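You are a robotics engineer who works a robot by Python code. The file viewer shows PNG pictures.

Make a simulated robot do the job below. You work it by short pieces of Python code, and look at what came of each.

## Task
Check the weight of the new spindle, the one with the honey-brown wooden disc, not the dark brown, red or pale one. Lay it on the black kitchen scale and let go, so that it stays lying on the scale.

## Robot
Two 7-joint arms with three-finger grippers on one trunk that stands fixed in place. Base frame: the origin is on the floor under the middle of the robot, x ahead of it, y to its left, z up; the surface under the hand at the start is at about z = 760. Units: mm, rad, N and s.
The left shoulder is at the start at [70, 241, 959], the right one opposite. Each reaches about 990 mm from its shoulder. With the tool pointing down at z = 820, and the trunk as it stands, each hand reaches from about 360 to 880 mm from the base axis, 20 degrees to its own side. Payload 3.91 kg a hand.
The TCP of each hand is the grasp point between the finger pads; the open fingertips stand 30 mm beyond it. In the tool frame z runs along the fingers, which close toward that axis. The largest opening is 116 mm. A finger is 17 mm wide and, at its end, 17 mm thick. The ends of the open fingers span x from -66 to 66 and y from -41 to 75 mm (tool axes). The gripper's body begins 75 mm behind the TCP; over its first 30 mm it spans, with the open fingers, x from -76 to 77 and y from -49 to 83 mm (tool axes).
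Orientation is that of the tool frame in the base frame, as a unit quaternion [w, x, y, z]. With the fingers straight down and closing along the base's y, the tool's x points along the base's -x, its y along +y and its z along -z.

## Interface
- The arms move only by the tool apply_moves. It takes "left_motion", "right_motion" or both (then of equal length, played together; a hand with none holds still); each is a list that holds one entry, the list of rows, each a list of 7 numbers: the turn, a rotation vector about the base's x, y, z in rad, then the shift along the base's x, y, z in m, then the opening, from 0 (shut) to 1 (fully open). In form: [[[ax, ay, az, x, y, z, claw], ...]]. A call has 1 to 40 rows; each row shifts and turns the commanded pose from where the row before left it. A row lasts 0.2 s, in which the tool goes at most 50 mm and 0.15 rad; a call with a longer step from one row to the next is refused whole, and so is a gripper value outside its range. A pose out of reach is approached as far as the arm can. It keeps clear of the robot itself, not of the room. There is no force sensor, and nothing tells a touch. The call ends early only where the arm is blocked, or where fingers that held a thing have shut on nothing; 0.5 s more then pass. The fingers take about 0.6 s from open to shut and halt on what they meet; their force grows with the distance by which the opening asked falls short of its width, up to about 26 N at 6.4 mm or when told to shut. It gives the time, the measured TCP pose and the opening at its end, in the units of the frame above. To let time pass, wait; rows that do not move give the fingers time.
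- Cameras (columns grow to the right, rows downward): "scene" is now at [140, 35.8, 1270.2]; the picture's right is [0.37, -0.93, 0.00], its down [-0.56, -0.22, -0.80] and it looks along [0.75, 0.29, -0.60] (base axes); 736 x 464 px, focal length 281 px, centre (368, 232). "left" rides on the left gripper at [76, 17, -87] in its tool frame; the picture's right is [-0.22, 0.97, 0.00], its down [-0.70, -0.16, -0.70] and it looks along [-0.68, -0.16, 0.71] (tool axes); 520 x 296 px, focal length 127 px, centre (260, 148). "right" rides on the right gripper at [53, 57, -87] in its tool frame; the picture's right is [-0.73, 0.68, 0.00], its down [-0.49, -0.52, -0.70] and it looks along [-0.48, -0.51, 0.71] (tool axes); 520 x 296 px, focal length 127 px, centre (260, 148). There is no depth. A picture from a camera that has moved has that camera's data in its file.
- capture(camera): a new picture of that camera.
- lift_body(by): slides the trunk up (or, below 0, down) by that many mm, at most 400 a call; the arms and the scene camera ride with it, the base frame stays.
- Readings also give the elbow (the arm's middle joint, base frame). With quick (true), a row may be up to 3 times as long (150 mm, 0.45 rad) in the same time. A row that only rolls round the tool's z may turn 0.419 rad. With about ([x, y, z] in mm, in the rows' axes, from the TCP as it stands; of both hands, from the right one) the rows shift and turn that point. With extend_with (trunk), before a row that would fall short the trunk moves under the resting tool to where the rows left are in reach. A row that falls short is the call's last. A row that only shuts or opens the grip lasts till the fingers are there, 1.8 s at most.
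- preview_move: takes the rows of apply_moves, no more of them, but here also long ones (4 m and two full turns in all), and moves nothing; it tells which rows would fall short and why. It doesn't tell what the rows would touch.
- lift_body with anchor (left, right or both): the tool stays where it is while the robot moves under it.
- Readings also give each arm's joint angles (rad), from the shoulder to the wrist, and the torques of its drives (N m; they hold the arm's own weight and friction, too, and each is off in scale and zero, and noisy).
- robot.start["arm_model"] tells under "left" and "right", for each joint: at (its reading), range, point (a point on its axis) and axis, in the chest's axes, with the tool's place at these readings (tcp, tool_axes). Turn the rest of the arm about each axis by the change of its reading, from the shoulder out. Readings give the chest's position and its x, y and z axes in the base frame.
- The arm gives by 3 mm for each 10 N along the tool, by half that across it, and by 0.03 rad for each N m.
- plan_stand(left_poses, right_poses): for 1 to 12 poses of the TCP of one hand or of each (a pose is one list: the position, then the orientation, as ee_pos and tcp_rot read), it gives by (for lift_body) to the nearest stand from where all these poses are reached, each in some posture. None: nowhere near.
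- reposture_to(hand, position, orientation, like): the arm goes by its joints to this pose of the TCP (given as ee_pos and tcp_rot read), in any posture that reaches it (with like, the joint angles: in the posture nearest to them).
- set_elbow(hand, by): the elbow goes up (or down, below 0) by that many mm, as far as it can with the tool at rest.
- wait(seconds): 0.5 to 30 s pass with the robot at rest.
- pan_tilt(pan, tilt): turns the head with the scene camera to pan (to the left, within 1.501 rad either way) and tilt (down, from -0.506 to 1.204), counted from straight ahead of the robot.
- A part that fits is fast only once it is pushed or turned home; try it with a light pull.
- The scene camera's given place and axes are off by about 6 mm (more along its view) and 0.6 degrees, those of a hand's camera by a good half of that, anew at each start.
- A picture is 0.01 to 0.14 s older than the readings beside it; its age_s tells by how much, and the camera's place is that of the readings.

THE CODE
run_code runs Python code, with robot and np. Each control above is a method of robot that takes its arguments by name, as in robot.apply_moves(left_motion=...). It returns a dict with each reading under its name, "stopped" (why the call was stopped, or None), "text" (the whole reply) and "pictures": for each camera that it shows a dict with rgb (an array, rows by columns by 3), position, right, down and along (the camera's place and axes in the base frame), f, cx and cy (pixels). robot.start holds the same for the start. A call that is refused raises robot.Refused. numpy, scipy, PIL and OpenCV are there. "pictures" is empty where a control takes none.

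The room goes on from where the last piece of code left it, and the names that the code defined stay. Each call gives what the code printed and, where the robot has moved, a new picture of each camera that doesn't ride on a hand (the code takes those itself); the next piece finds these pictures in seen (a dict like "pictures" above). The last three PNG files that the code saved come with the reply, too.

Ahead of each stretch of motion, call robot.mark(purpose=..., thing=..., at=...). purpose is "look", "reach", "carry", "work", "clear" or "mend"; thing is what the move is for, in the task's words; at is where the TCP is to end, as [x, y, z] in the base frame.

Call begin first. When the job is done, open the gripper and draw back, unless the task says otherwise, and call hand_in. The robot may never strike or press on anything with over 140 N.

Request:
begin()

```text
The code runs in /workdir/runs/start0.
time: 0.0
left_ee_pos: [388.0, 596.5, 1091.6]
left_tcp_rot: [-0.001, 0.001, 1.0, 0.001]
left_width: 115.8
left_joint angles: [2.967, 0.03, -0.948, 1.527, 0.686, -1.792, -0.394]
left_joint torques: [12.16, -12.51, -2.07, -9.01, -0.03, 0.16, -0.24]
left_elbow: [152.6, 278.7, 1319.3]
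right_ee_pos: [585.9, 88.7, 1028.4]
right_tcp_rot: [-0.001, 0.0, 1.0, 0.0]
right_width: 115.8
right_joint angles: [2.339, 0.028, 1.18, 1.129, 1.737, 2.002, -2.833]
right_joint torques: [26.86, 6.67, 7.82, -8.96, 0.16, 0.23, 0.46]
right_elbow: [344.6, -222.2, 1206.6]
trunk travel left (down, up): [-496.0, 344.0]
chest position: [3.1, 1.4, 958.8]
chest axes: [[1.0, 0.0, -0.0034], [0.0, 1.0, -0.0017], [0.0034, 0.0017, 1.0]]
head pan, tilt: [0.377, 0.637]
at 0 s; pictures: scene
```

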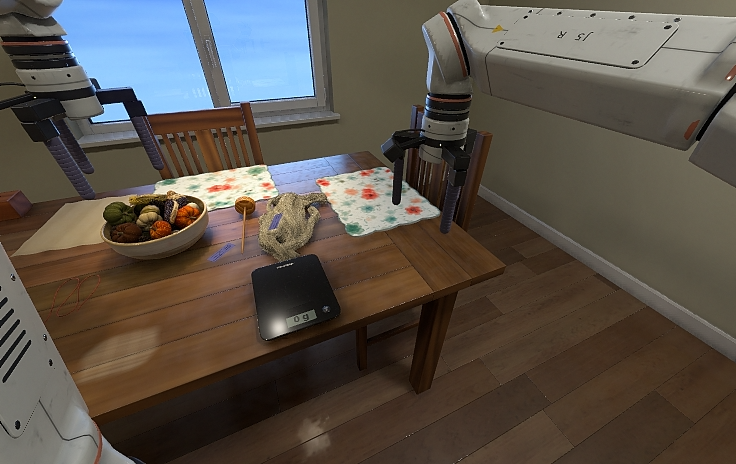

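```python
from PIL import Image
import cv2, json
print(robot.start.keys())
for k,v in robot.start.items():
    if k not in('pictures','text'): print(k,v)
P={}
for c in ['scene','left','right']:
    r=robot.capture(camera=c); P[c]=r['pictures'][c]
    print(c,{k:v for k,v in P[c].items() if k!='rgb'})
def up(p,box,s,name):
    im=Image.fromarray(p['rgb']).crop(box); im=im.resize((int(im.width*s),int(im.height*s)),Image.BICUBIC); im.save(name)
up(P['scene'],(80,150,380,360),4.5,'a.png')
up(P['left'],(0,0,520,296),2.5,'b.png')
up(P['right'],(0,0,520,296),2.5,'c.png')
```

```text
dict_keys(['stopped', 'text', 'time', 'left_ee_pos', 'left_tcp_rot', 'left_width', 'left_joint angles', 'left_joint torques', 'left_elbow', 'right_ee_pos', 'right_tcp_rot', 'right_width', 'right_joint angles', 'right_joint torques', 'right_elbow', 'trunk travel left (down, up)', 'chest position', 'chest axes', 'head pan, tilt', 'pictures', 'arm_model'])
stopped None
time 0.0
left_ee_pos [388.0, 596.5, 1091.6]
left_tcp_rot [-0.001, 0.001, 1.0, 0.001]
left_width 115.8
left_joint angles [2.967, 0.03, -0.948, 1.527, 0.686, -1.792, -0.394]
left_joint torques [12.16, -12.51, -2.07, -9.01, -0.03, 0.16, -0.24]
left_elbow [152.6, 278.7, 1319.3]
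right_ee_pos [585.9, 88.7, 1028.4]
right_tcp_rot [-0.001, 0.0, 1.0, 0.0]
right_width 115.8
right_joint angles [2.339, 0.028, 1.18, 1.129, 1.737, 2.002, -2.833]
right_joint torques [26.86, 6.67, 7.82, -8.96, 0.16, 0.23, 0.46]
right_elbow [344.6, -222.2, 1206.6]
trunk travel left (down, up) [-496.0, 344.0]
chest position [3.1, 1.4, 958.8]
chest axes [[1.0, 0.0, -0.0034], [0.0, 1.0, -0.0017], [0.0034, 0.0017, 1.0]]
head pan, tilt [0.377, 0.637]
arm_model {'left': {'at': [2.96654, 0.02967, -0.94702, 1.52699, 0.68609, -1.79263, -0.3941], 'range': [[-1.15192, 2.96706], [-0.40143, 2.56563], [-2.56563, 2.56563], [0.03491, 2.51327], [-2.86234, 2.86234], [-2.86234, 2.86234], [-3.00197, 3.00197]], 'point': [[66.7, 163.5, 0.9], [66.7, 239.4, 1.0], [85.7, 242.5, 110.4], [148.5, 276.2, 361.6], [225.4, 377.2, 383.9], [378.7, 592.5, 363.0], [379.1, 592.7, 308.0]], 'axis': [[0.0, -1.0, -0.0017], [-0.9853, -0.0003, 0.1708], [-0.1708, -0.0281, -0.9849], [-0.8027, 0.5837, 0.1225], [-0.5783, -0.812, 0.079], [0.3284, -0.8013, 0.5001], [-0.0068, -0.0029, 1.0]], 'slides': [False, False, False, False, False, False, False], 'tcp': [380.3, 593.2, 138.0], 'tool_axes': [[-1.0, 0.0009, -0.0068], [0.0009, 1.0, 0.0029], [0.0068, 0.0029, -1.0]]}, 'right': {'at': [2.33804, 0.02793, 1.18072, 1.1294, 1.73678, 2.00189, -2.83319], 'range': [[-1.15192, 2.96706], [-0.40143, 2.56563], [-2.56563, 2.56563], [0.03491, 2.51327], [-2.86234, 2.86234], [-2.86234, 2.86234], [-3.00197, 3.00197]], 'point': [[66.7, -166.7, 0.3], [66.7, -242.6, 0.2], [146.4, -245.8, 77.5], [341.4, -223.3, 249.7], [428.8, -134.2, 282.2], [578.0, 84.2, 300.3], [578.3, 84.3, 245.3]], 'axis': [[0.0, -1.0, -0.0017], [0.6966, 0.0012, -0.7175], [0.7172, -0.0291, 0.6962], [-0.6366, 0.379, 0.6716], [0.5627, 0.8238, 0.0685], [-0.26, 0.8263, -0.4996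], [0.0058, 0.0025, -1.0]], 'slides': [False, False, False, False, False, False, False], 'tcp': [579.3, 84.8, 75.4], 'tool_axes': [[-1.0, -0.0001, -0.0058], [-0.0001, 1.0, 0.0025], [0.0058, 0.0025, -1.0]]}}
scene {'position': array([ 140. ,   35.8, 1270.2]), 'right': array([ 3.673e-01, -9.301e-01,  3.000e-04]), 'down': array([-0.5559, -0.2198, -0.8017]), 'along': array([ 0.7457,  0.2943, -0.5978]), 'f': 281.3, 'cx': 368.0, 'cy': 232.0, 'age_s': 0.046}
left {'position': array([ 313.4,  612.5, 1178. ]), 'right': array([2.248e-01, 9.744e-01, 3.000e-04]), 'down': array([ 0.6952, -0.1606,  0.7007]), 'along': array([ 0.6828, -0.1574, -0.7135]), 'f': 126.7, 'cx': 260.0, 'cy': 148.0, 'age_s': 0.031}
right {'position': array([ 532.9,  145. , 1114.9]), 'right': array([ 0.732 ,  0.6813, -0.001 ]), 'down': array([ 0.4867, -0.5219,  0.7005]), 'along': array([ 0.4767, -0.5133, -0.7137]), 'f': 126.7, 'cx': 260.0, 'cy': 148.0, 'age_s': 0.048}
at 0 s; pictures: a.png, b.png, c.png
```

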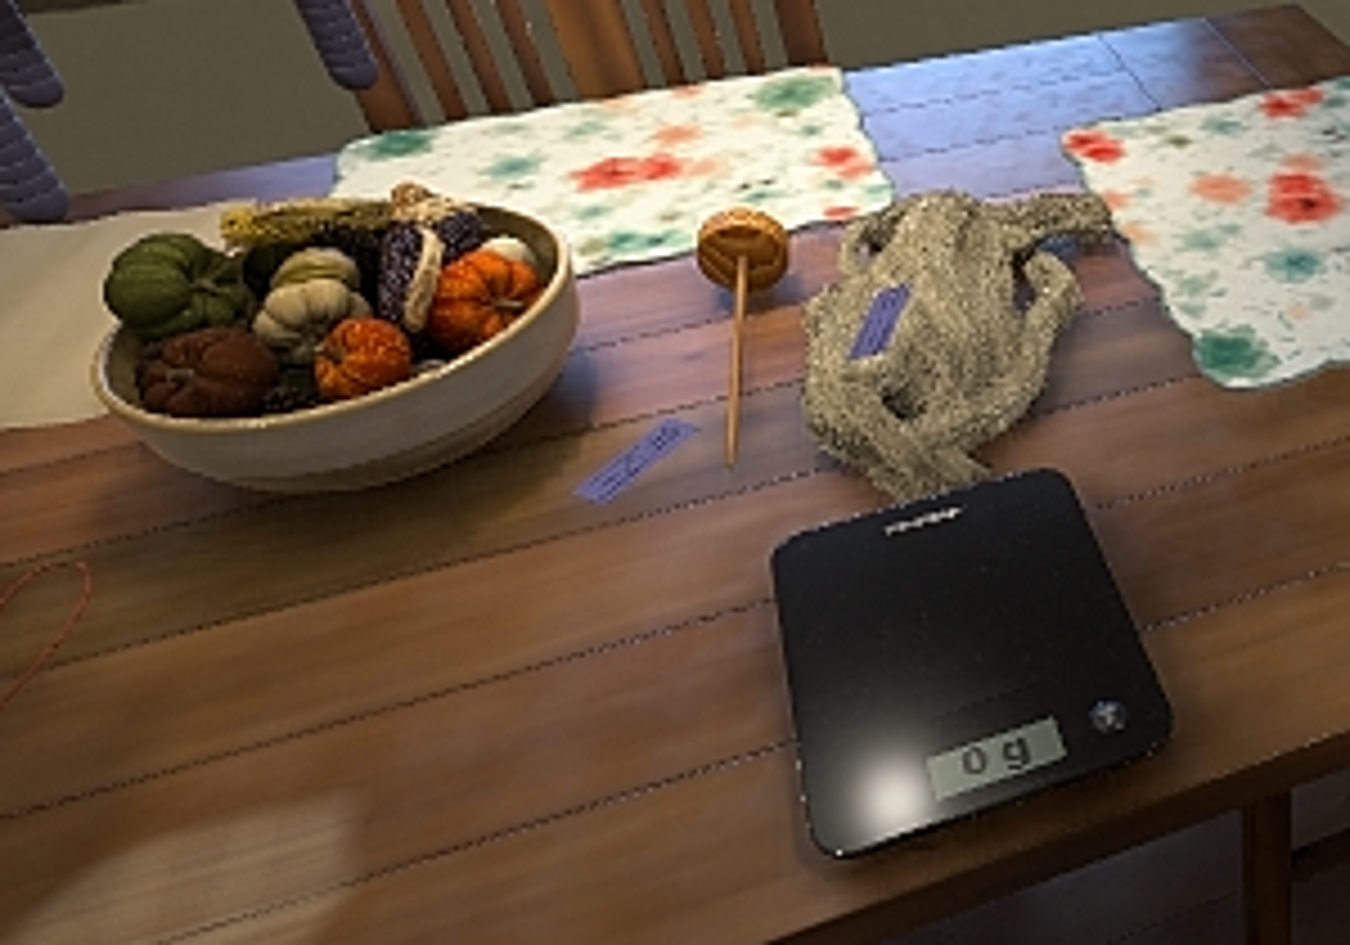

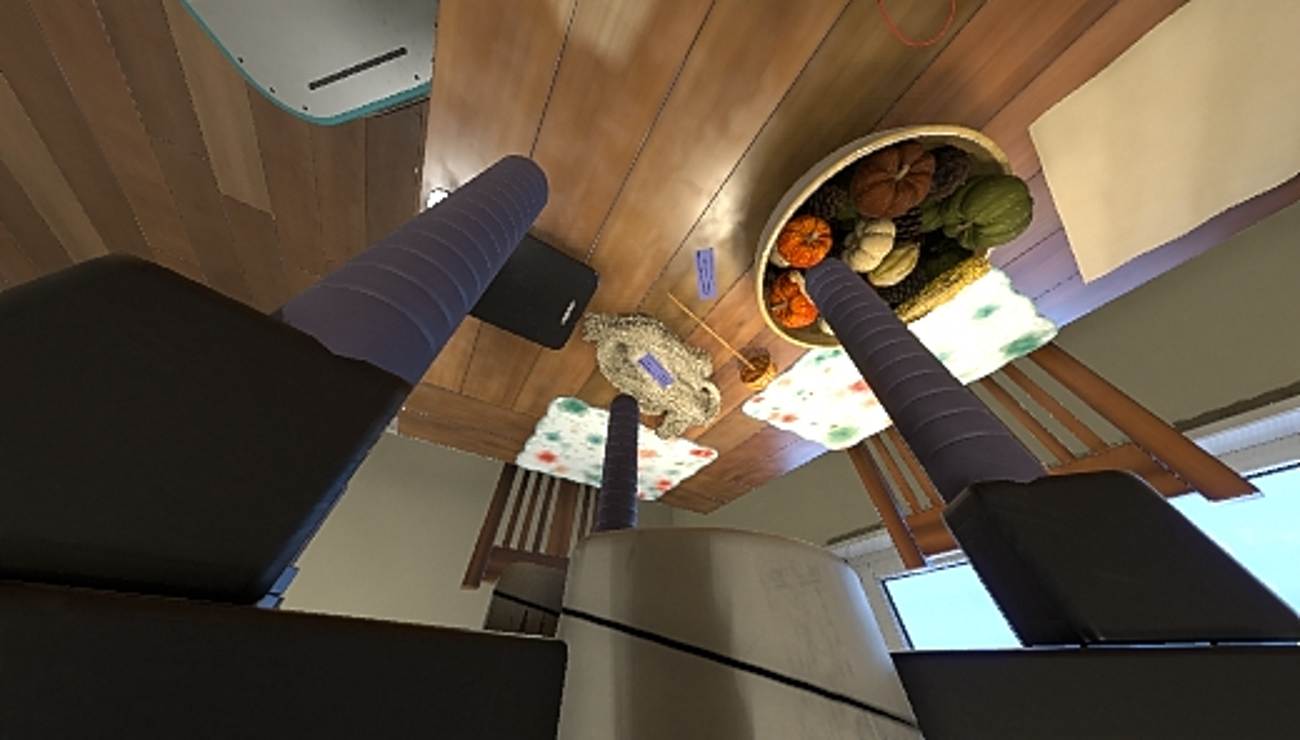

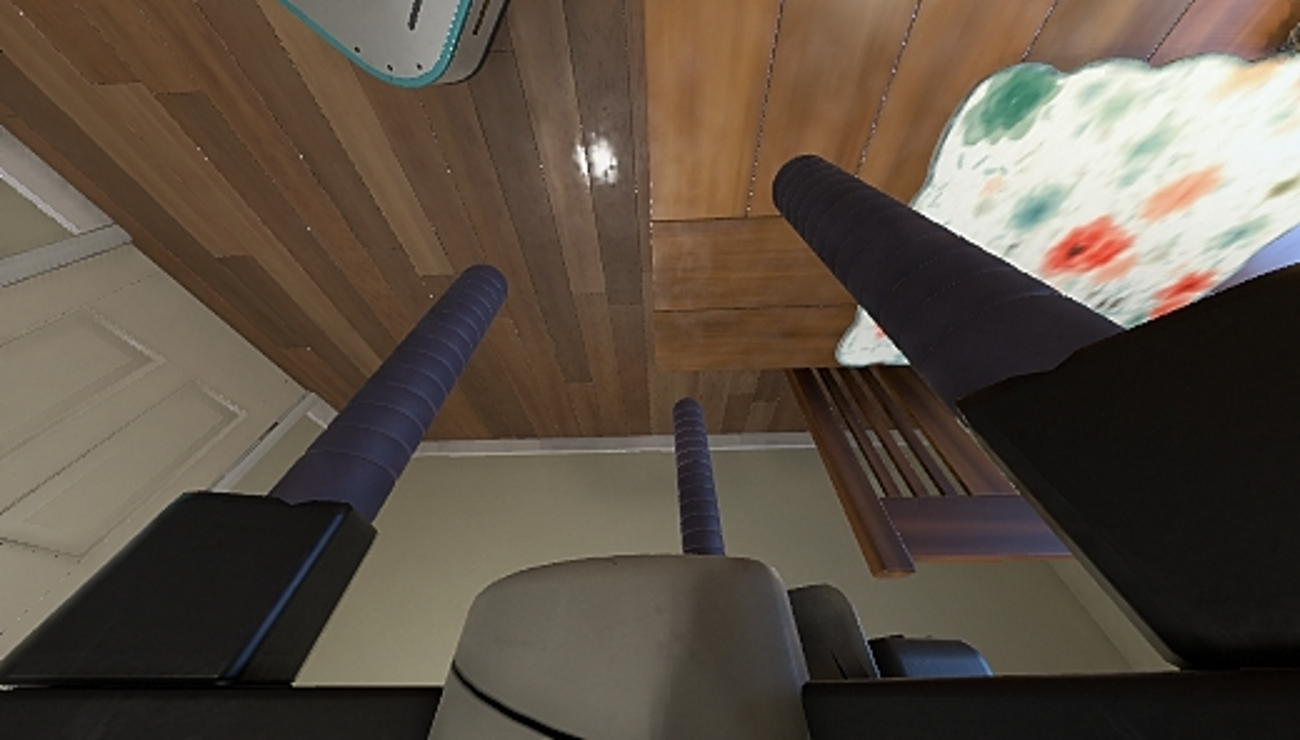

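```python
def ray(p,u,v):
    d=p['along']+p['right']*(u-p['cx'])/p['f']+p['down']*(v-p['cy'])/p['f']; return np.array(p['position']),d/np.linalg.norm(d)
def hit(p,u,v,z):
    o,d=ray(p,u,v); return o+d*(z-o[2])/d[2]
def proj(p,X):
    d=np.array(X,float)-p['position']; z=d@p['along']; return np.array([p['cx']+p['f']*(d@p['right'])/z,p['cy']+p['f']*(d@p['down'])/z]).T
def tri(obs):
    A=np.zeros((3,3));b=np.zeros(3)
    for p,u,v in obs:
        o,d=ray(p,u,v);M=np.eye(3)-np.outer(d,d);A+=M;b+=M@o
    X=np.linalg.solve(A,b)
    return X,[np.round(proj(p,X)-[u,v],2) for p,u,v in obs]
from PIL import ImageDraw
def upg(p,box,s,name,step=10,pts=None):
    im=Image.fromarray(p['rgb']).crop(box); im=im.resize((int(im.width*s),int(im.height*s)),Image.BICUBIC)
    d=ImageDraw.Draw(im)
    for u in range((box[0]//step+1)*step,box[2],step):
        x=(u-box[0])*s; d.line([(x,0),(x,8)],fill='cyan'); d.text((x+2,8),str(u),fill='cyan')
    for v in range((box[1]//step+1)*step,box[3],step):
        y=(v-box[1])*s; d.line([(0,y),(8,y)],fill='cyan'); d.text((10,y-4),str(v),fill='cyan')
    if pts is not None:
        for q in pts:
            x=(q[0]-box[0])*s;y=(q[1]-box[1])*s; d.ellipse([x-1.5,y-1.5,x+1.5,y+1.5],fill='lime')
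    im.save(name)
upg(P['scene'],(210,180,300,270),12,'a.png')
upg(P['left'],(250,95,330,175),13,'b.png')
upg(P['scene'],(0,150,200,350),5,'c.png')
```

```text
at 0 s; pictures: a.png, b.png, c.png
```

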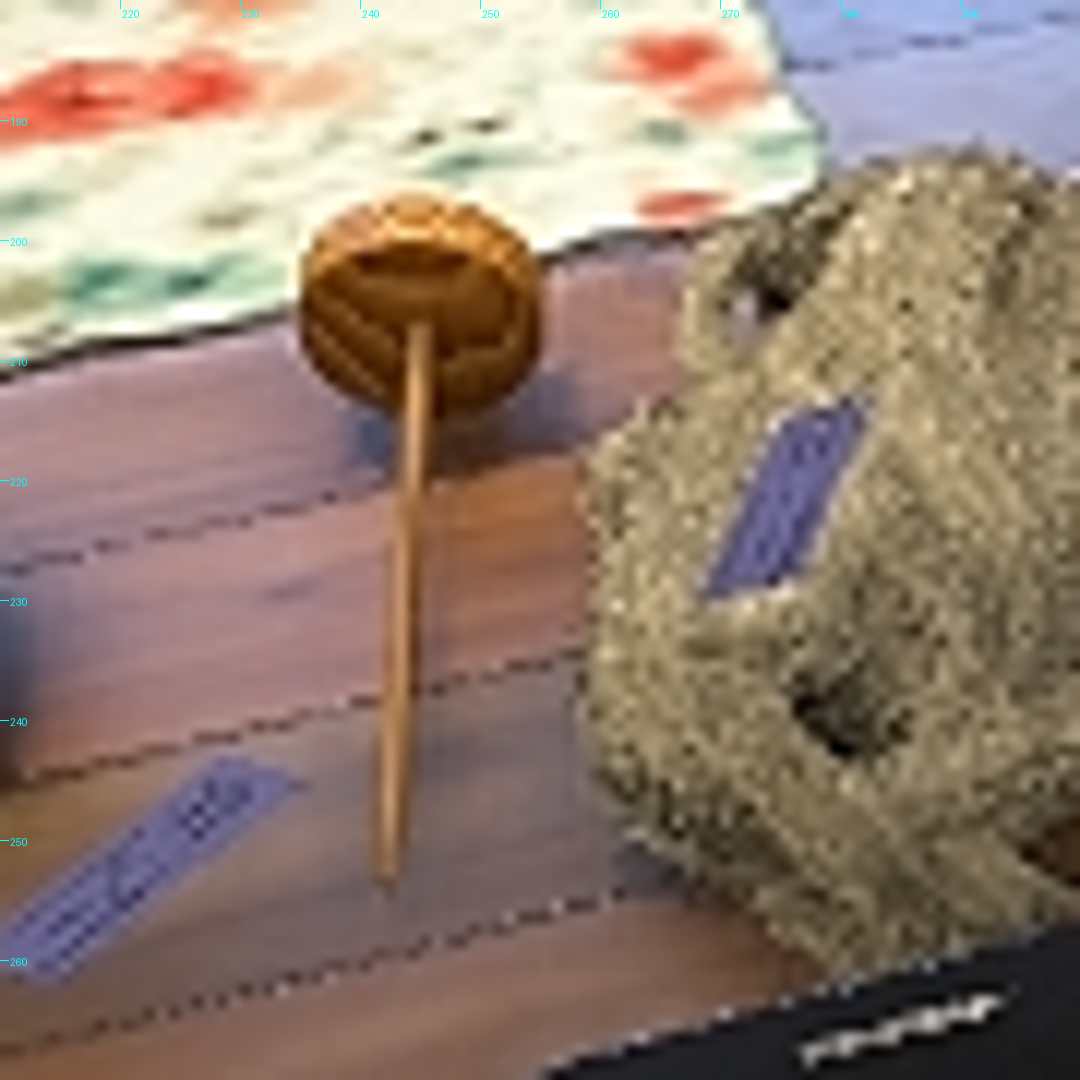

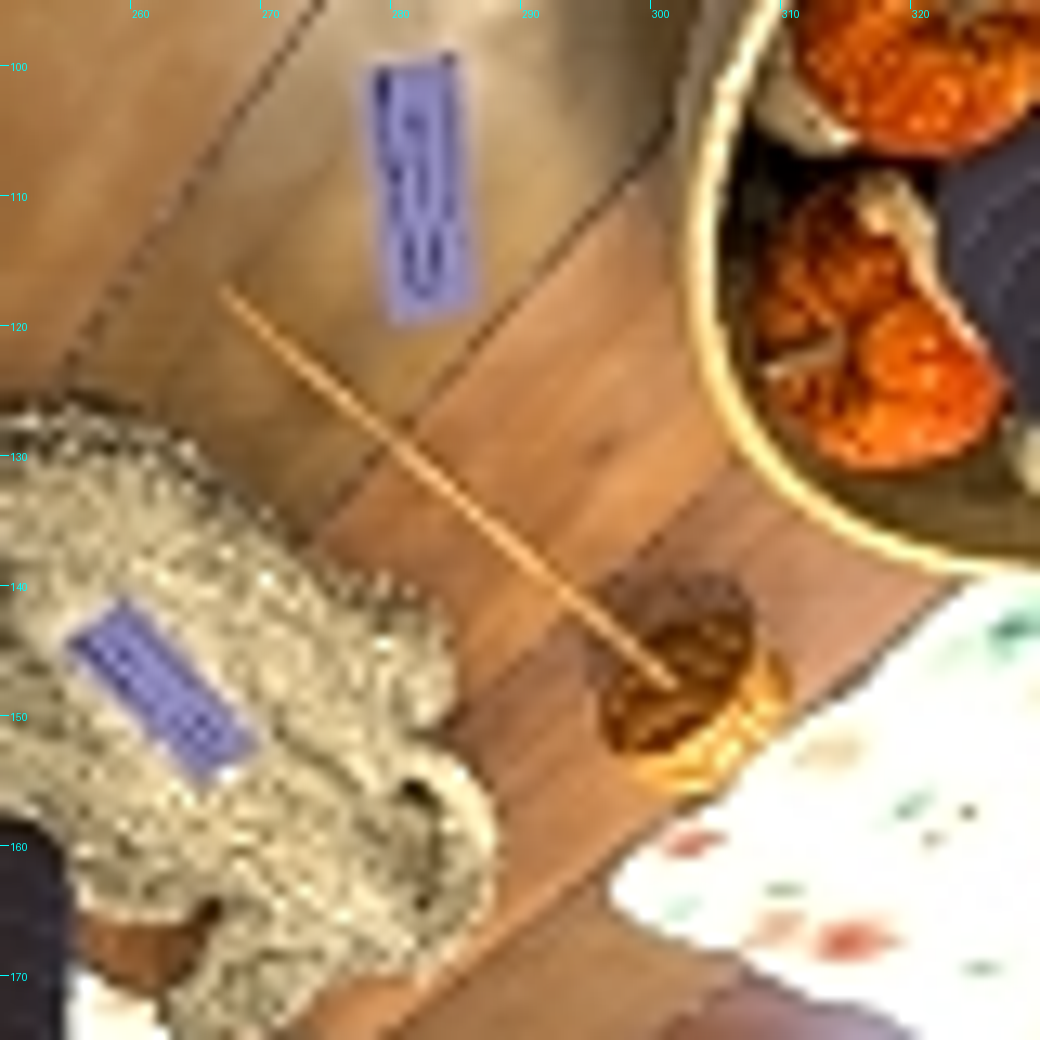

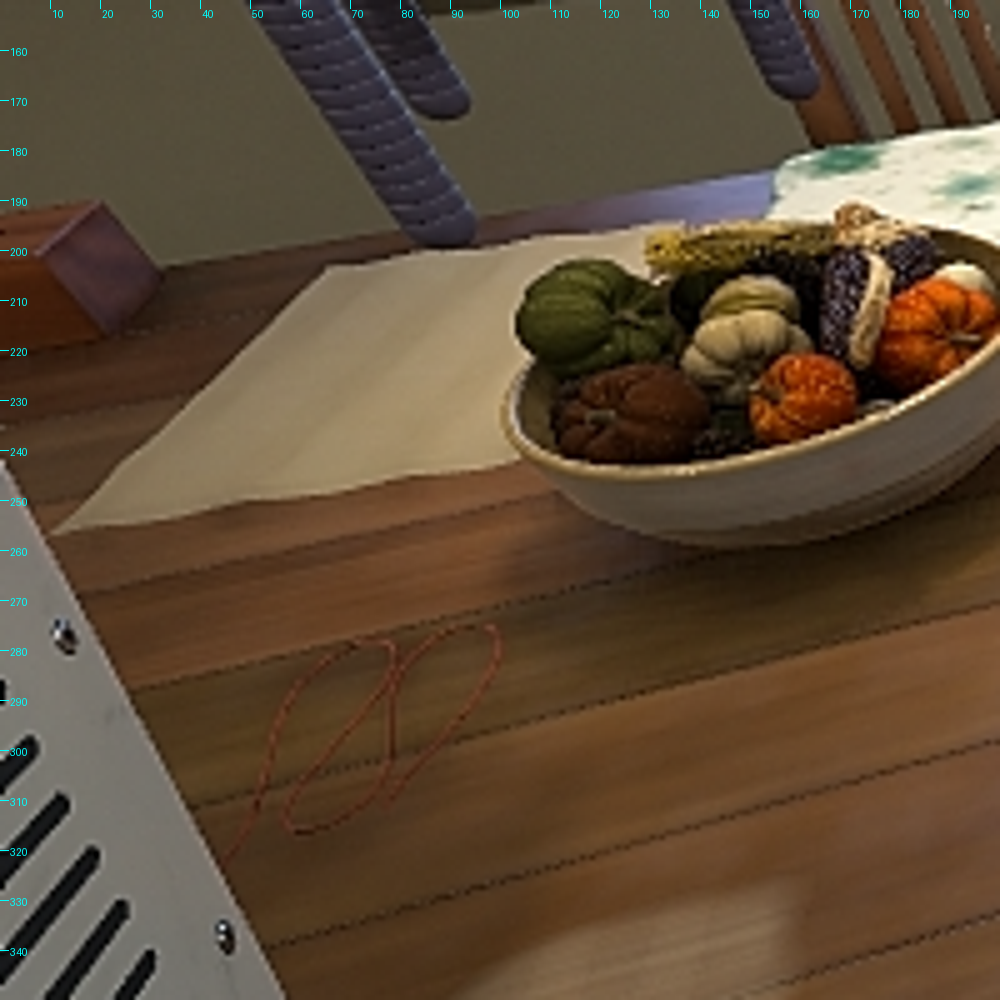

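```python
np.set_printoptions(precision=2,suppress=True)
S=P['scene'];L=P['left']
print('tip',tri([(S,242.2,254.2),(L,266.9,117.0)]))
print('hub',tri([(S,245.0,207.0),(L,301.8,147.7)]))
print('label',tri([(S,235.5,245.2),(L,280.2,120.3)]),tri([(S,228.5,242.7),(L,286.7,119.0)]),tri([(S,214,262),(L,278,100)]))
print(hit(S,242.2,254.2,762),hit(L,266.9,117,762))
upg(S,(240,240,350,350),10,'a.png')
upg(L,(160,60,260,160),10,'b.png')
```

```text
tip (array([565.09, 581.43, 750.18]), [array([ 0.39, -0.56]), array([-0.02, -0.49])])
hub (array([728.69, 703.22, 783.14]), [array([ 0.14, -0.34]), array([-0.04, -0.28])])
label (array([591.33, 629.18, 748.83]), [array([ 0.45, -0.67]), array([-0.01, -0.6 ])]) (array([590.49, 654.09, 750.85]), [array([ 0.35, -0.5 ]), array([-0.01, -0.46])]) (array([510.77, 630.94, 748.85]), [array([ 0.13, -0.13]), array([-0.01, -0.14])])
[553.17 568.36 762.  ] [560.18 581.92 762.  ]
at 0 s; pictures: a.png, b.png
```

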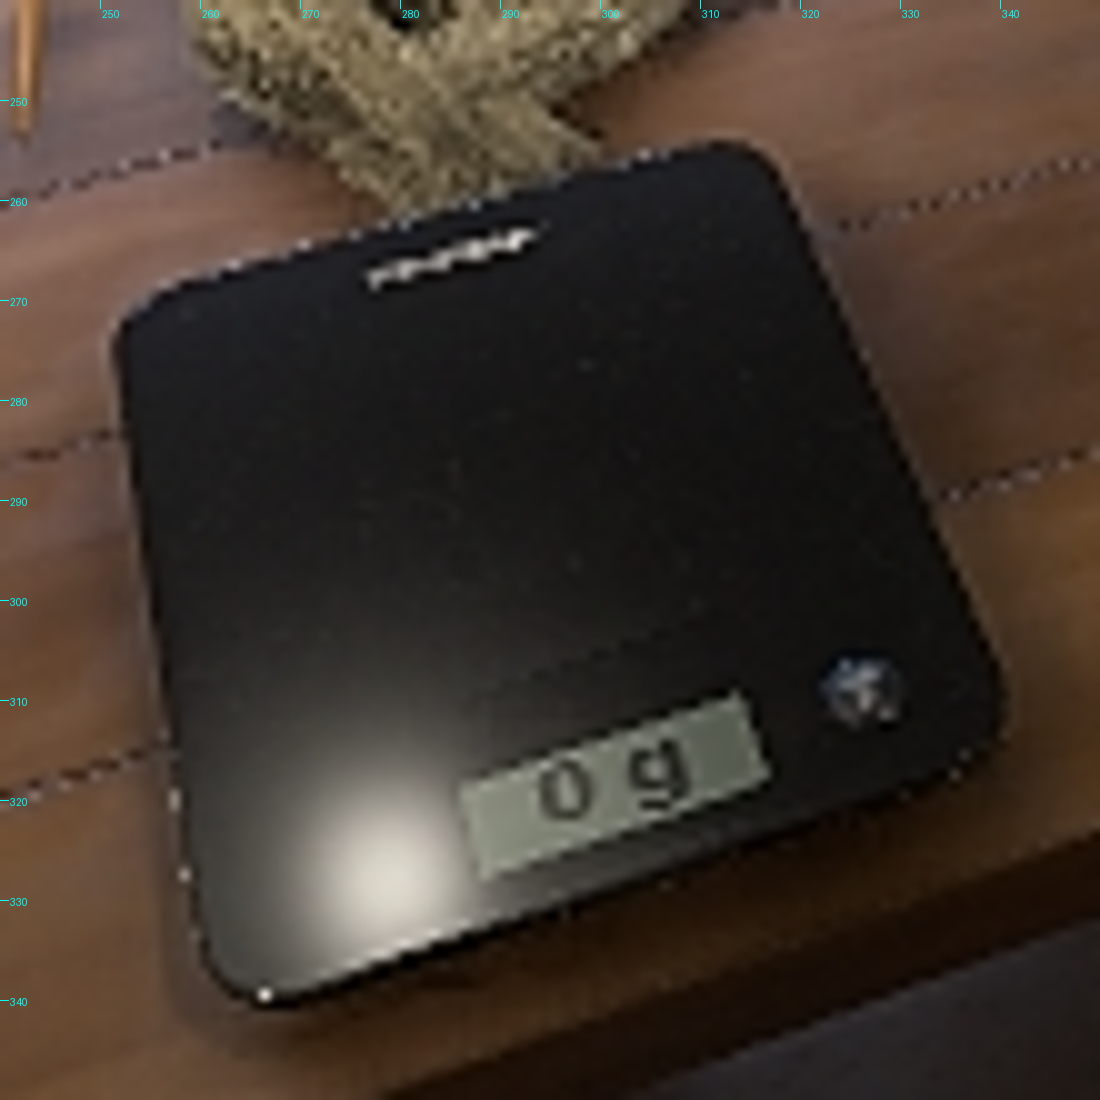

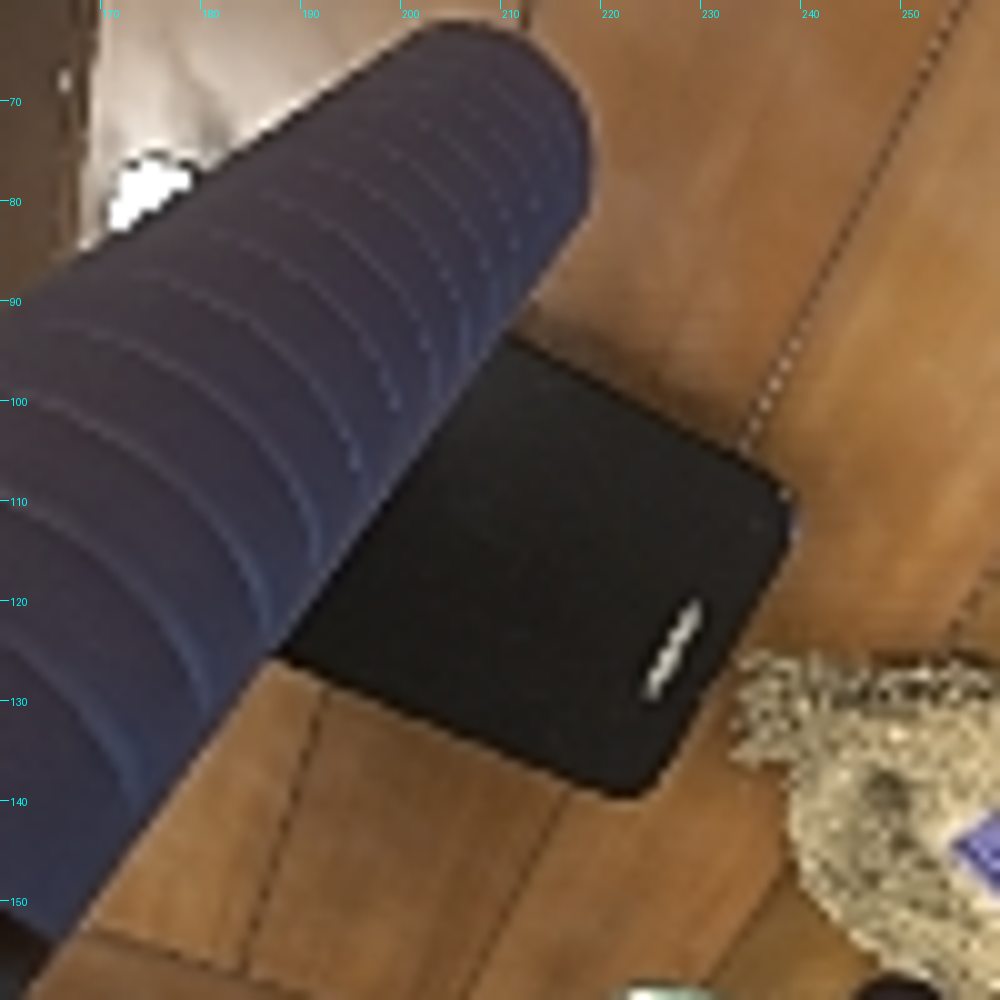

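```python
print('logo',tri([(S,285.0,265.7),(L,227.3,125.0)]),tri([(S,276.8,268.2),(L,229.8,120.0)]),tri([(S,293.5,263.2),(L,224.8,130.0)]))
for z in (775,780):
    print(z)
    for n,q in dict(fl=(250.2,270.8),fr=(315.5,252.3),nr=(343,314),nl=(260.7,342.5),btn=(326,309),d1=(285.7,318.7),d2=(314,309),logo=(285,265.7)).items(): print(n,hit(S,*q,z))
def top(p,z,x0,x1,y0,y1,s,name,pts=None):
    # up = +x, left = +y
    W=int((y1-y0)*s);H=int((x1-x0)*s)
    yy,xx=np.meshgrid(y1-(np.arange(W)+.5)/s,x1-(np.arange(H)+.5)/s)
    uv=proj(p,np.stack([xx.ravel(),yy.ravel(),np.full(xx.size,z)],1)).reshape(H,W,2).astype(np.float32)-.5
    im=Image.fromarray(cv2.remap(np.ascontiguousarray(p['rgb']),uv[...,0],uv[...,1],cv2.INTER_CUBIC));d=ImageDraw.Draw(im)
    for x in range(int(x0//50+1)*50,int(x1),50):
        d.text((2,(x1-x)*s),str(x),fill='cyan')
        for y in range(int(y0//50+1)*50,int(y1),50):
            a,b=(y1-y)*s,(x1-x)*s; d.line([(a-3,b),(a+3,b)],fill='cyan');d.line([(a,b-3),(a,b+3)],fill='cyan')
    for y in range(int(y0//50+1)*50,int(y1),50): d.text(((y1-y)*s,2),str(y),fill='cyan')
    if pts is not None:
        for q in pts:
            a,b=(y1-q[1])*s,(x1-q[0])*s; d.ellipse([a-2,b-2,a+2,b+2],fill='lime')
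    im.save(name)
top(S,775,300,900,150,850,1.5,'a.png'); top(L,765,300,900,150,850,1.5,'b.png')
```

```text
logo (array([554.4 , 428.24, 768.67]), [array([ 0.3 , -0.51]), array([-0.04, -0.4 ])]) (array([539.37, 444.27, 765.61]), [array([-0.02,  0.05]), array([-0.01,  0.03])]) (array([570.09, 411.43, 771.79]), [array([ 0.61, -1.14]), array([-0.08, -0.85])])
775
fl [500.1  492.54 775.  ]
fr [621.09 377.18 775.  ]
nr [468.14 222.14 775.  ]
nl [350.06 341.08 775.  ]
btn [466.4 261.8 775. ]
d1 [413.63 328.05 775.  ]
d2 [456.9  285.84 775.  ]
logo [547.28 422.87 775.  ]
780
fl [496.46 487.93 780.  ]
fr [616.24 373.73 780.  ]
nr [464.83 220.25 780.  ]
nl [347.94 337.99 780.  ]
btn [463.1  259.52 780.  ]
d1 [410.87 325.1  780.  ]
d2 [453.7  283.32 780.  ]
logo [543.17 418.96 780.  ]
at 0 s; pictures: a.png, b.png
```

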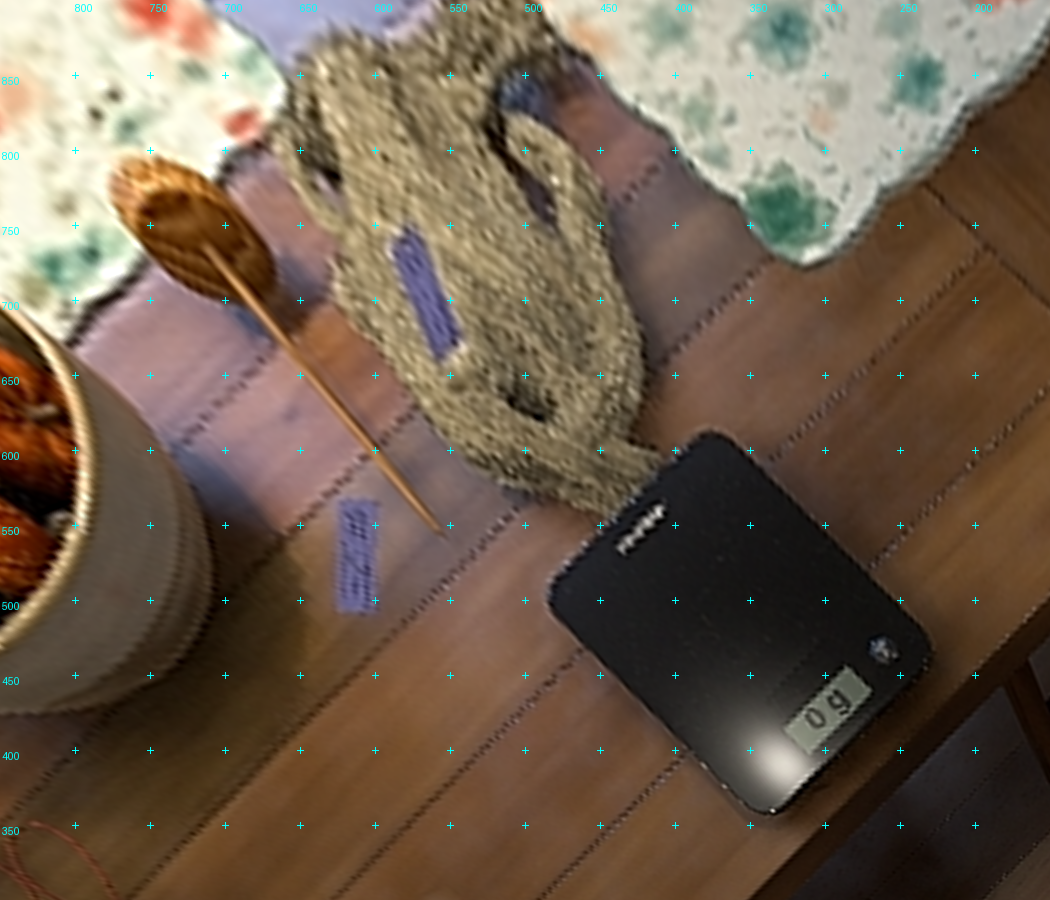

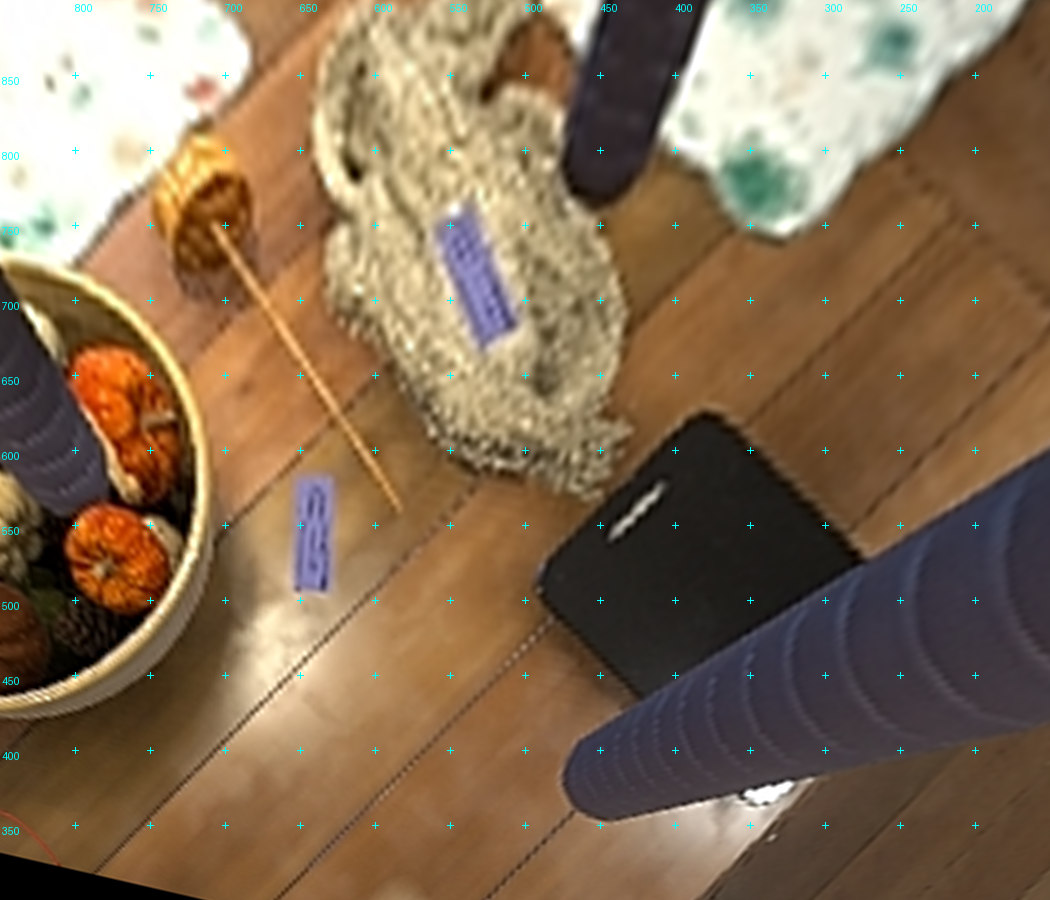

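```python
from scipy.spatial.transform import Rotation as Rot
from scipy.optimize import least_squares
# bowl rim circle
sp=[(100.5,233),(103,240),(113,244),(130,245),(150,242.5),(170,236),(190,225),(204,213),(206.5,206),(200,198)]
lp=[(304,113),(305,104),(308,96),(306,125),(311,133),(320,137.5),(322,76),(340,59),(360,51.5),(380,51),(398,58)]
def res(x):
    return [np.hypot(*(hit(S,*q,x[2])[:2]-x[:2]))-x[3] for q in sp]+[np.hypot(*(hit(L,*q,x[2])[:2]-x[:2]))-x[3] for q in lp]
o=least_squares(res,[540,830,850,140]);print(o.x,o.fun)
def Rq(q): return Rot.from_quat([q[1],q[2],q[3],q[0]])
def qR(R): x,y,z,w=R.as_quat(); return [w,x,y,z]
tip=np.array([565.1,581.4,751.]);hub=np.array([728.7,703.2,783.1])
ax=(hub-tip)/np.linalg.norm(hub-tip); az=np.arctan2(ax[1],ax[0]); el=np.arcsin(ax[2]);print(np.degrees([az,el]),np.linalg.norm(hub-tip))
R0=Rq([0,0,1,0])
def Rgrasp(az,el):
    return Rot.from_euler('z',az)*Rot.from_euler('y',-el)*Rot.from_euler('z',-np.pi/3)*R0
Rg=Rgrasp(az,el);print(Rg.as_matrix())
lat=np.array([-np.sin(az),np.cos(az),0]); tz=Rg.as_matrix()[:,2]
G=hub-52*ax+4*lat-13*tz; PG=G-75*tz; print(G,PG)
print(robot.plan_stand(left_poses=[list(G)+qR(Rg),list(PG)+qR(Rg)])['text'])
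def rows_from(poses,p0,Rs):
    rows=[];p=np.array(p0,float);R=Rs
    for q,Rn,c in poses:
        rows.append([*map(float,(Rn*R.inv()).as_rotvec()),*map(float,(q-p)/1000),float(c)]);p=q;R=Rn
    return rows
def bez(cp,t):
    cp=[np.array(c,float) for c in cp]
    while len(cp)>1: cp=[a+(b-a)*t for a,b in zip(cp[:-1],cp[1:])]
    return cp[0]
def path(cp,Ra,Rb,ca,cb,n,r0=0,r1=1):
    ts=np.linspace(0,1,400);pts=np.array([bez(cp,t) for t in ts]);s=np.r_[0,np.cumsum(np.linalg.norm(np.diff(pts,axis=0),axis=1))];s/=s[-1]
    rv=(Rb*Ra.inv()).as_rotvec();out=[]
    for i in range(1,n+1):
        e=.5-.5*np.cos(np.pi*i/n);k=np.clip((e-r0)/(r1-r0),0,1)
        out.append((bez(cp,np.interp(e,s,ts)),Rot.from_rotvec(rv*k)*Ra,ca+(cb-ca)*k))
    return rows_from(out,cp[0],Ra)
p0=np.array(robot.start['left_ee_pos']);Rs=Rq(robot.start['left_tcp_rot'])
rows=path([p0,PG-130*tz,PG],Rs,Rg,1,0.48,14)
print(np.array(rows)*[1,1,1,1000,1000,1000,1])
pv=robot.preview_move(left_motion=[rows+path([PG,G],Rg,Rg,.48,.48,5)]);print(pv['text'])
```

```text
[528.83 818.58 839.26 124.28] [-1.52  0.7   0.18  0.18  1.96  0.11 -3.68  0.42  1.81  0.77 -2.33 -0.82
 -0.65 -1.74  1.37  0.84 -0.08  4.98  1.48 -2.33 -1.64]
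[36.67  8.94] 206.4718140570282
[[-0.91  0.39  0.12]
 [ 0.4   0.91  0.09]
 [-0.08  0.13 -0.99]]
[683.49 674.53 787.86] [674.13 667.56 861.95]
by: 100.0
[[  0.    -0.    -0.01   4.48   0.98  -1.69   0.99]
 [  0.    -0.    -0.01  13.18   2.89  -5.07   0.97]
 [  0.01  -0.01  -0.02  21.11   4.65  -8.46   0.94]
 [  0.01  -0.01  -0.03  27.8    6.18 -11.86   0.9 ]
 [  0.01  -0.01  -0.04  32.82   7.38 -15.27   0.85]
 [  0.01  -0.01  -0.04  35.8    8.19 -18.64   0.8 ]
 [  0.01  -0.01  -0.05  36.43   8.54 -21.89   0.74]
 [  0.01  -0.01  -0.05  34.51   8.37 -24.85   0.68]
 [  0.01  -0.01  -0.04  29.98   7.66 -27.13   0.63]
 [  0.01  -0.01  -0.04  23.18   6.41 -28.     0.58]
 [  0.01  -0.01  -0.03  15.17   4.76 -26.4    0.54]
 [  0.01  -0.01  -0.02   7.91   3.03 -21.59   0.51]
 [  0.    -0.    -0.01   3.07   1.57 -13.99   0.49]
 [  0.    -0.    -0.01   0.7    0.47  -4.81   0.48]]
every row is in reach
at 0 s; pictures: scene
```

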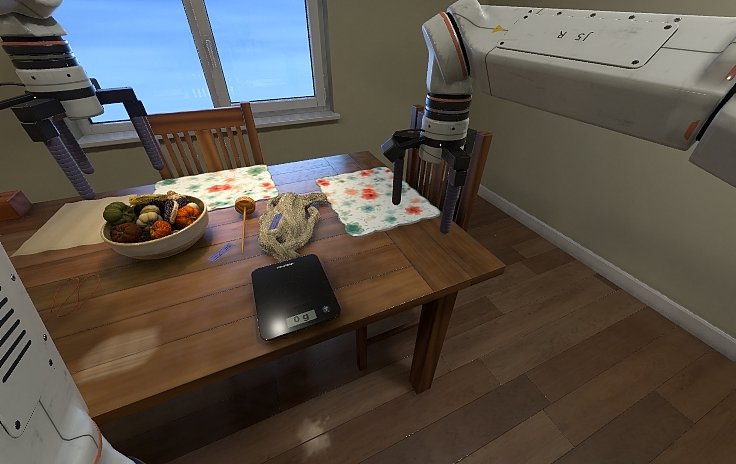

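```python
def Rgrasp(az,el):
    return Rot.from_euler('z',az)*Rot.from_euler('y',-el)*R0
Rg=Rgrasp(az,el);tz=Rg.as_matrix()[:,2]
G=hub-52*ax-4*lat-13*tz; PG=G-80*tz; print(G,PG)
rows=path([p0,PG-130*tz,PG],Rs,Rg,1,0.5,13)
Rp=Rgrasp(np.radians(15),el); Q=np.array([525,385,808.])
more=path([PG,G],Rg,Rg,.5,.5,4)+path([G,G+[0,0,130],Q+[0,0,130],Q],Rg,Rp,.5,.5,16)
print(robot.preview_move(left_motion=[rows+more])['text'])
print(robot.preview_move(left_motion=[rows+path([PG,G+15*ax-[0,0,10]],Rg,Rg,.5,.5,4)])['text'])
print(robot.plan_stand(left_poses=[list(G)+qR(Rg),list(PG)+qR(Rg),list(Q)+qR(Rp)])['text'])
print(np.linalg.norm(np.array(rows)[:,3:6],axis=1)*1000)
# arm model, to see where the elbow and forearm will be
M=robot.start['arm_model']['left'];C=np.array(robot.start['chest position']);CA=np.array(robot.start['chest axes']).T
def fk(q):
    R=np.eye(3);t=np.zeros(3);pts=[]
    for i in range(7):
        p=np.array(M['point'][i]);a=np.array(M['axis'][i]);pts.append(C+CA@(R@p+t))
        Ri=Rot.from_rotvec(a*(q[i]-M['at'][i])).as_matrix();t=R@(p-Ri@p)+t;R=R@Ri
    return C+CA@(R@np.array(M['tcp'])+t),Rot.from_matrix(CA@R@np.array(M['tool_axes']).T),np.array(pts)
def ik(p,R,q0):
    rg=np.array(M['range'])
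    f=lambda q:np.r_[fk(q)[0]-p,300*(fk(q)[1]*R.inv()).as_rotvec(),1*(q-q0)]
    return least_squares(f,q0,bounds=(rg[:,0],rg[:,1])).x
q=np.array(M['at'])
for p_,R_ in((PG,Rg),(G,Rg),(Q,Rp)):
    q=ik(p_,R_,q);print(q,fk(q)[0]-p_,fk(q)[2][3],fk(q)[2][5])
upg(S,(0,0,200,210),5,'a.png',20);upg(S,(350,60,510,250),5,'b.png',20)
```

```text
[688.26 668.11 787.86] [678.29 660.68 866.88]
every row is in reach
every row is in reach
by: 100.0
[ 5.66 16.64 26.65 35.12 41.54 45.55 46.91 45.53 41.5  35.07 26.62 16.63
  5.66]
[ 2.18  0.3  -0.77  0.87  0.91 -1.44  0.25] [-0.01 -0.   -0.  ] [ 367.81  373.25 1137.27] [ 650.16  639.71 1089.14]
[ 2.05  0.33 -0.73  0.86  0.93 -1.33  0.19] [ 0. -0.  0.] [ 384.76  382.86 1095.87] [ 660.15  647.15 1010.12]
[ 2.7  -0.18 -0.47  2.06  0.8  -0.78 -0.33] [0.01 0.   0.  ] [ 253.3   188.64 1278.05] [ 491.17  375.89 1030.26]
at 0 s; pictures: scene, a.png, b.png
```

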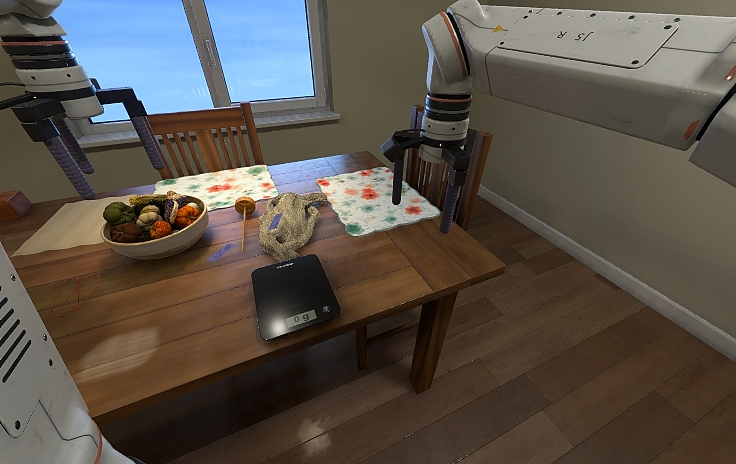

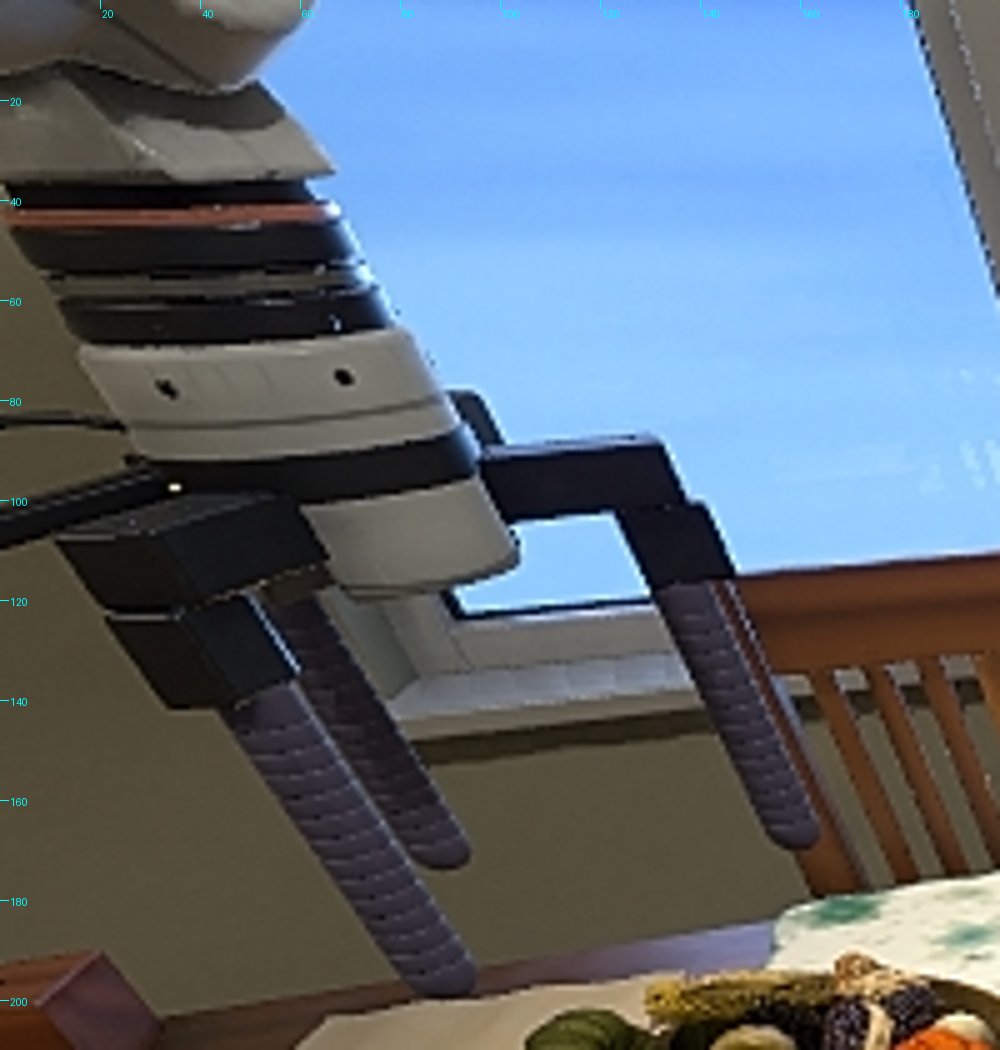

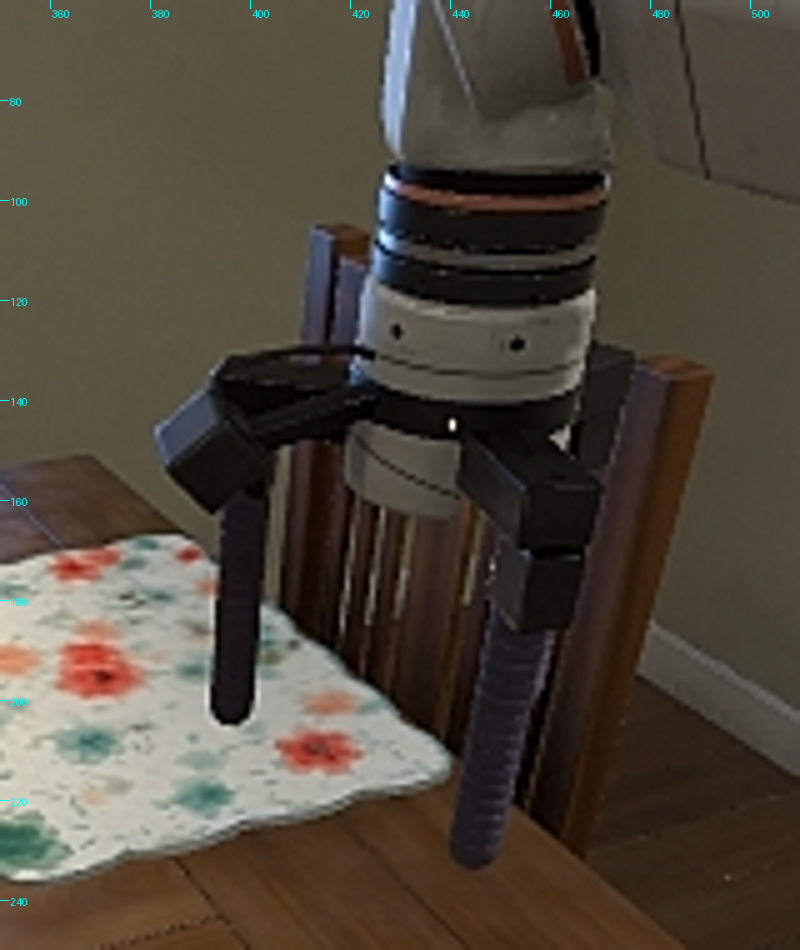

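```python
robot.mark(purpose='reach',thing='the new spindle with the honey-brown wooden disc',at=[float(v) for v in PG])
r=robot.apply_moves(left_motion=[rows]);print(r['text'])
cmd_p=PG.copy();cmd_R=Rg;cmd_c=.5
r1=robot.capture(camera='left');L1=r1['pictures']['left'];S1=robot.capture(camera='scene')['pictures']['scene']
print({k:v for k,v in L1.items() if k!='rgb'});print({k:v for k,v in S1.items() if k!='rgb'})
upg(L1,(0,0,520,296),3,'a.png',20,pts=proj(L1,[tip,hub,hub-52*ax]))
upg(S1,(170,110,350,290),6,'b.png',10,pts=proj(S1,[tip,hub,r['left_ee_pos']]))
```

```text
time: 3.7
left_ee_pos: [676.2, 660.1, 868.7]
left_tcp_rot: [0.076, -0.313, 0.947, 0.022]
left_width: 57.7
left_joint angles: [2.155, 0.243, -0.894, 0.922, 1.082, -1.47, 0.187]
left_joint torques: [28.33, -9.07, -7.59, -7.57, -0.03, 0.22, -0.22]
left_elbow: [377.6, 353.0, 1137.2]
right_ee_pos: [585.5, 88.7, 1028.8]
right_tcp_rot: [-0.001, 0.0, 1.0, -0.001]
right_width: 115.8
right_joint angles: [2.34, 0.03, 1.182, 1.133, 1.737, 2.002, -2.831]
right_joint torques: [27.48, 7.39, 8.06, -8.79, 0.16, 0.21, 0.51]
right_elbow: [344.2, -222.2, 1207.2]
left joints allow a turn about the tool's z of: [3.84, -2.793]
trunk travel left (down, up): [-496.0, 344.0]
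chest position: [4.6, 2.0, 959.3]
chest axes: [[1.0, 0.0, -0.0045], [0.0, 1.0, -0.0018], [0.0045, 0.0018, 1.0]]
head pan, tilt: [0.377, 0.637]
{'position': array([593.5, 621. , 942.1]), 'right': array([-0.4 ,  0.92,  0.03]), 'down': array([0.56, 0.22, 0.8 ]), 'along': array([ 0.73,  0.34, -0.6 ]), 'f': 126.7, 'cx': 260.0, 'cy': 148.0, 'age_s': 0.039}
{'position': array([ 141.2,   36. , 1270.5]), 'right': array([ 0.37, -0.93,  0.  ]), 'down': array([-0.56, -0.22, -0.8 ]), 'along': array([ 0.74,  0.29, -0.6 ]), 'f': 281.3, 'cx': 368.0, 'cy': 232.0, 'age_s': 0.021}
at 4 s; pictures: scene, a.png, b.png
```

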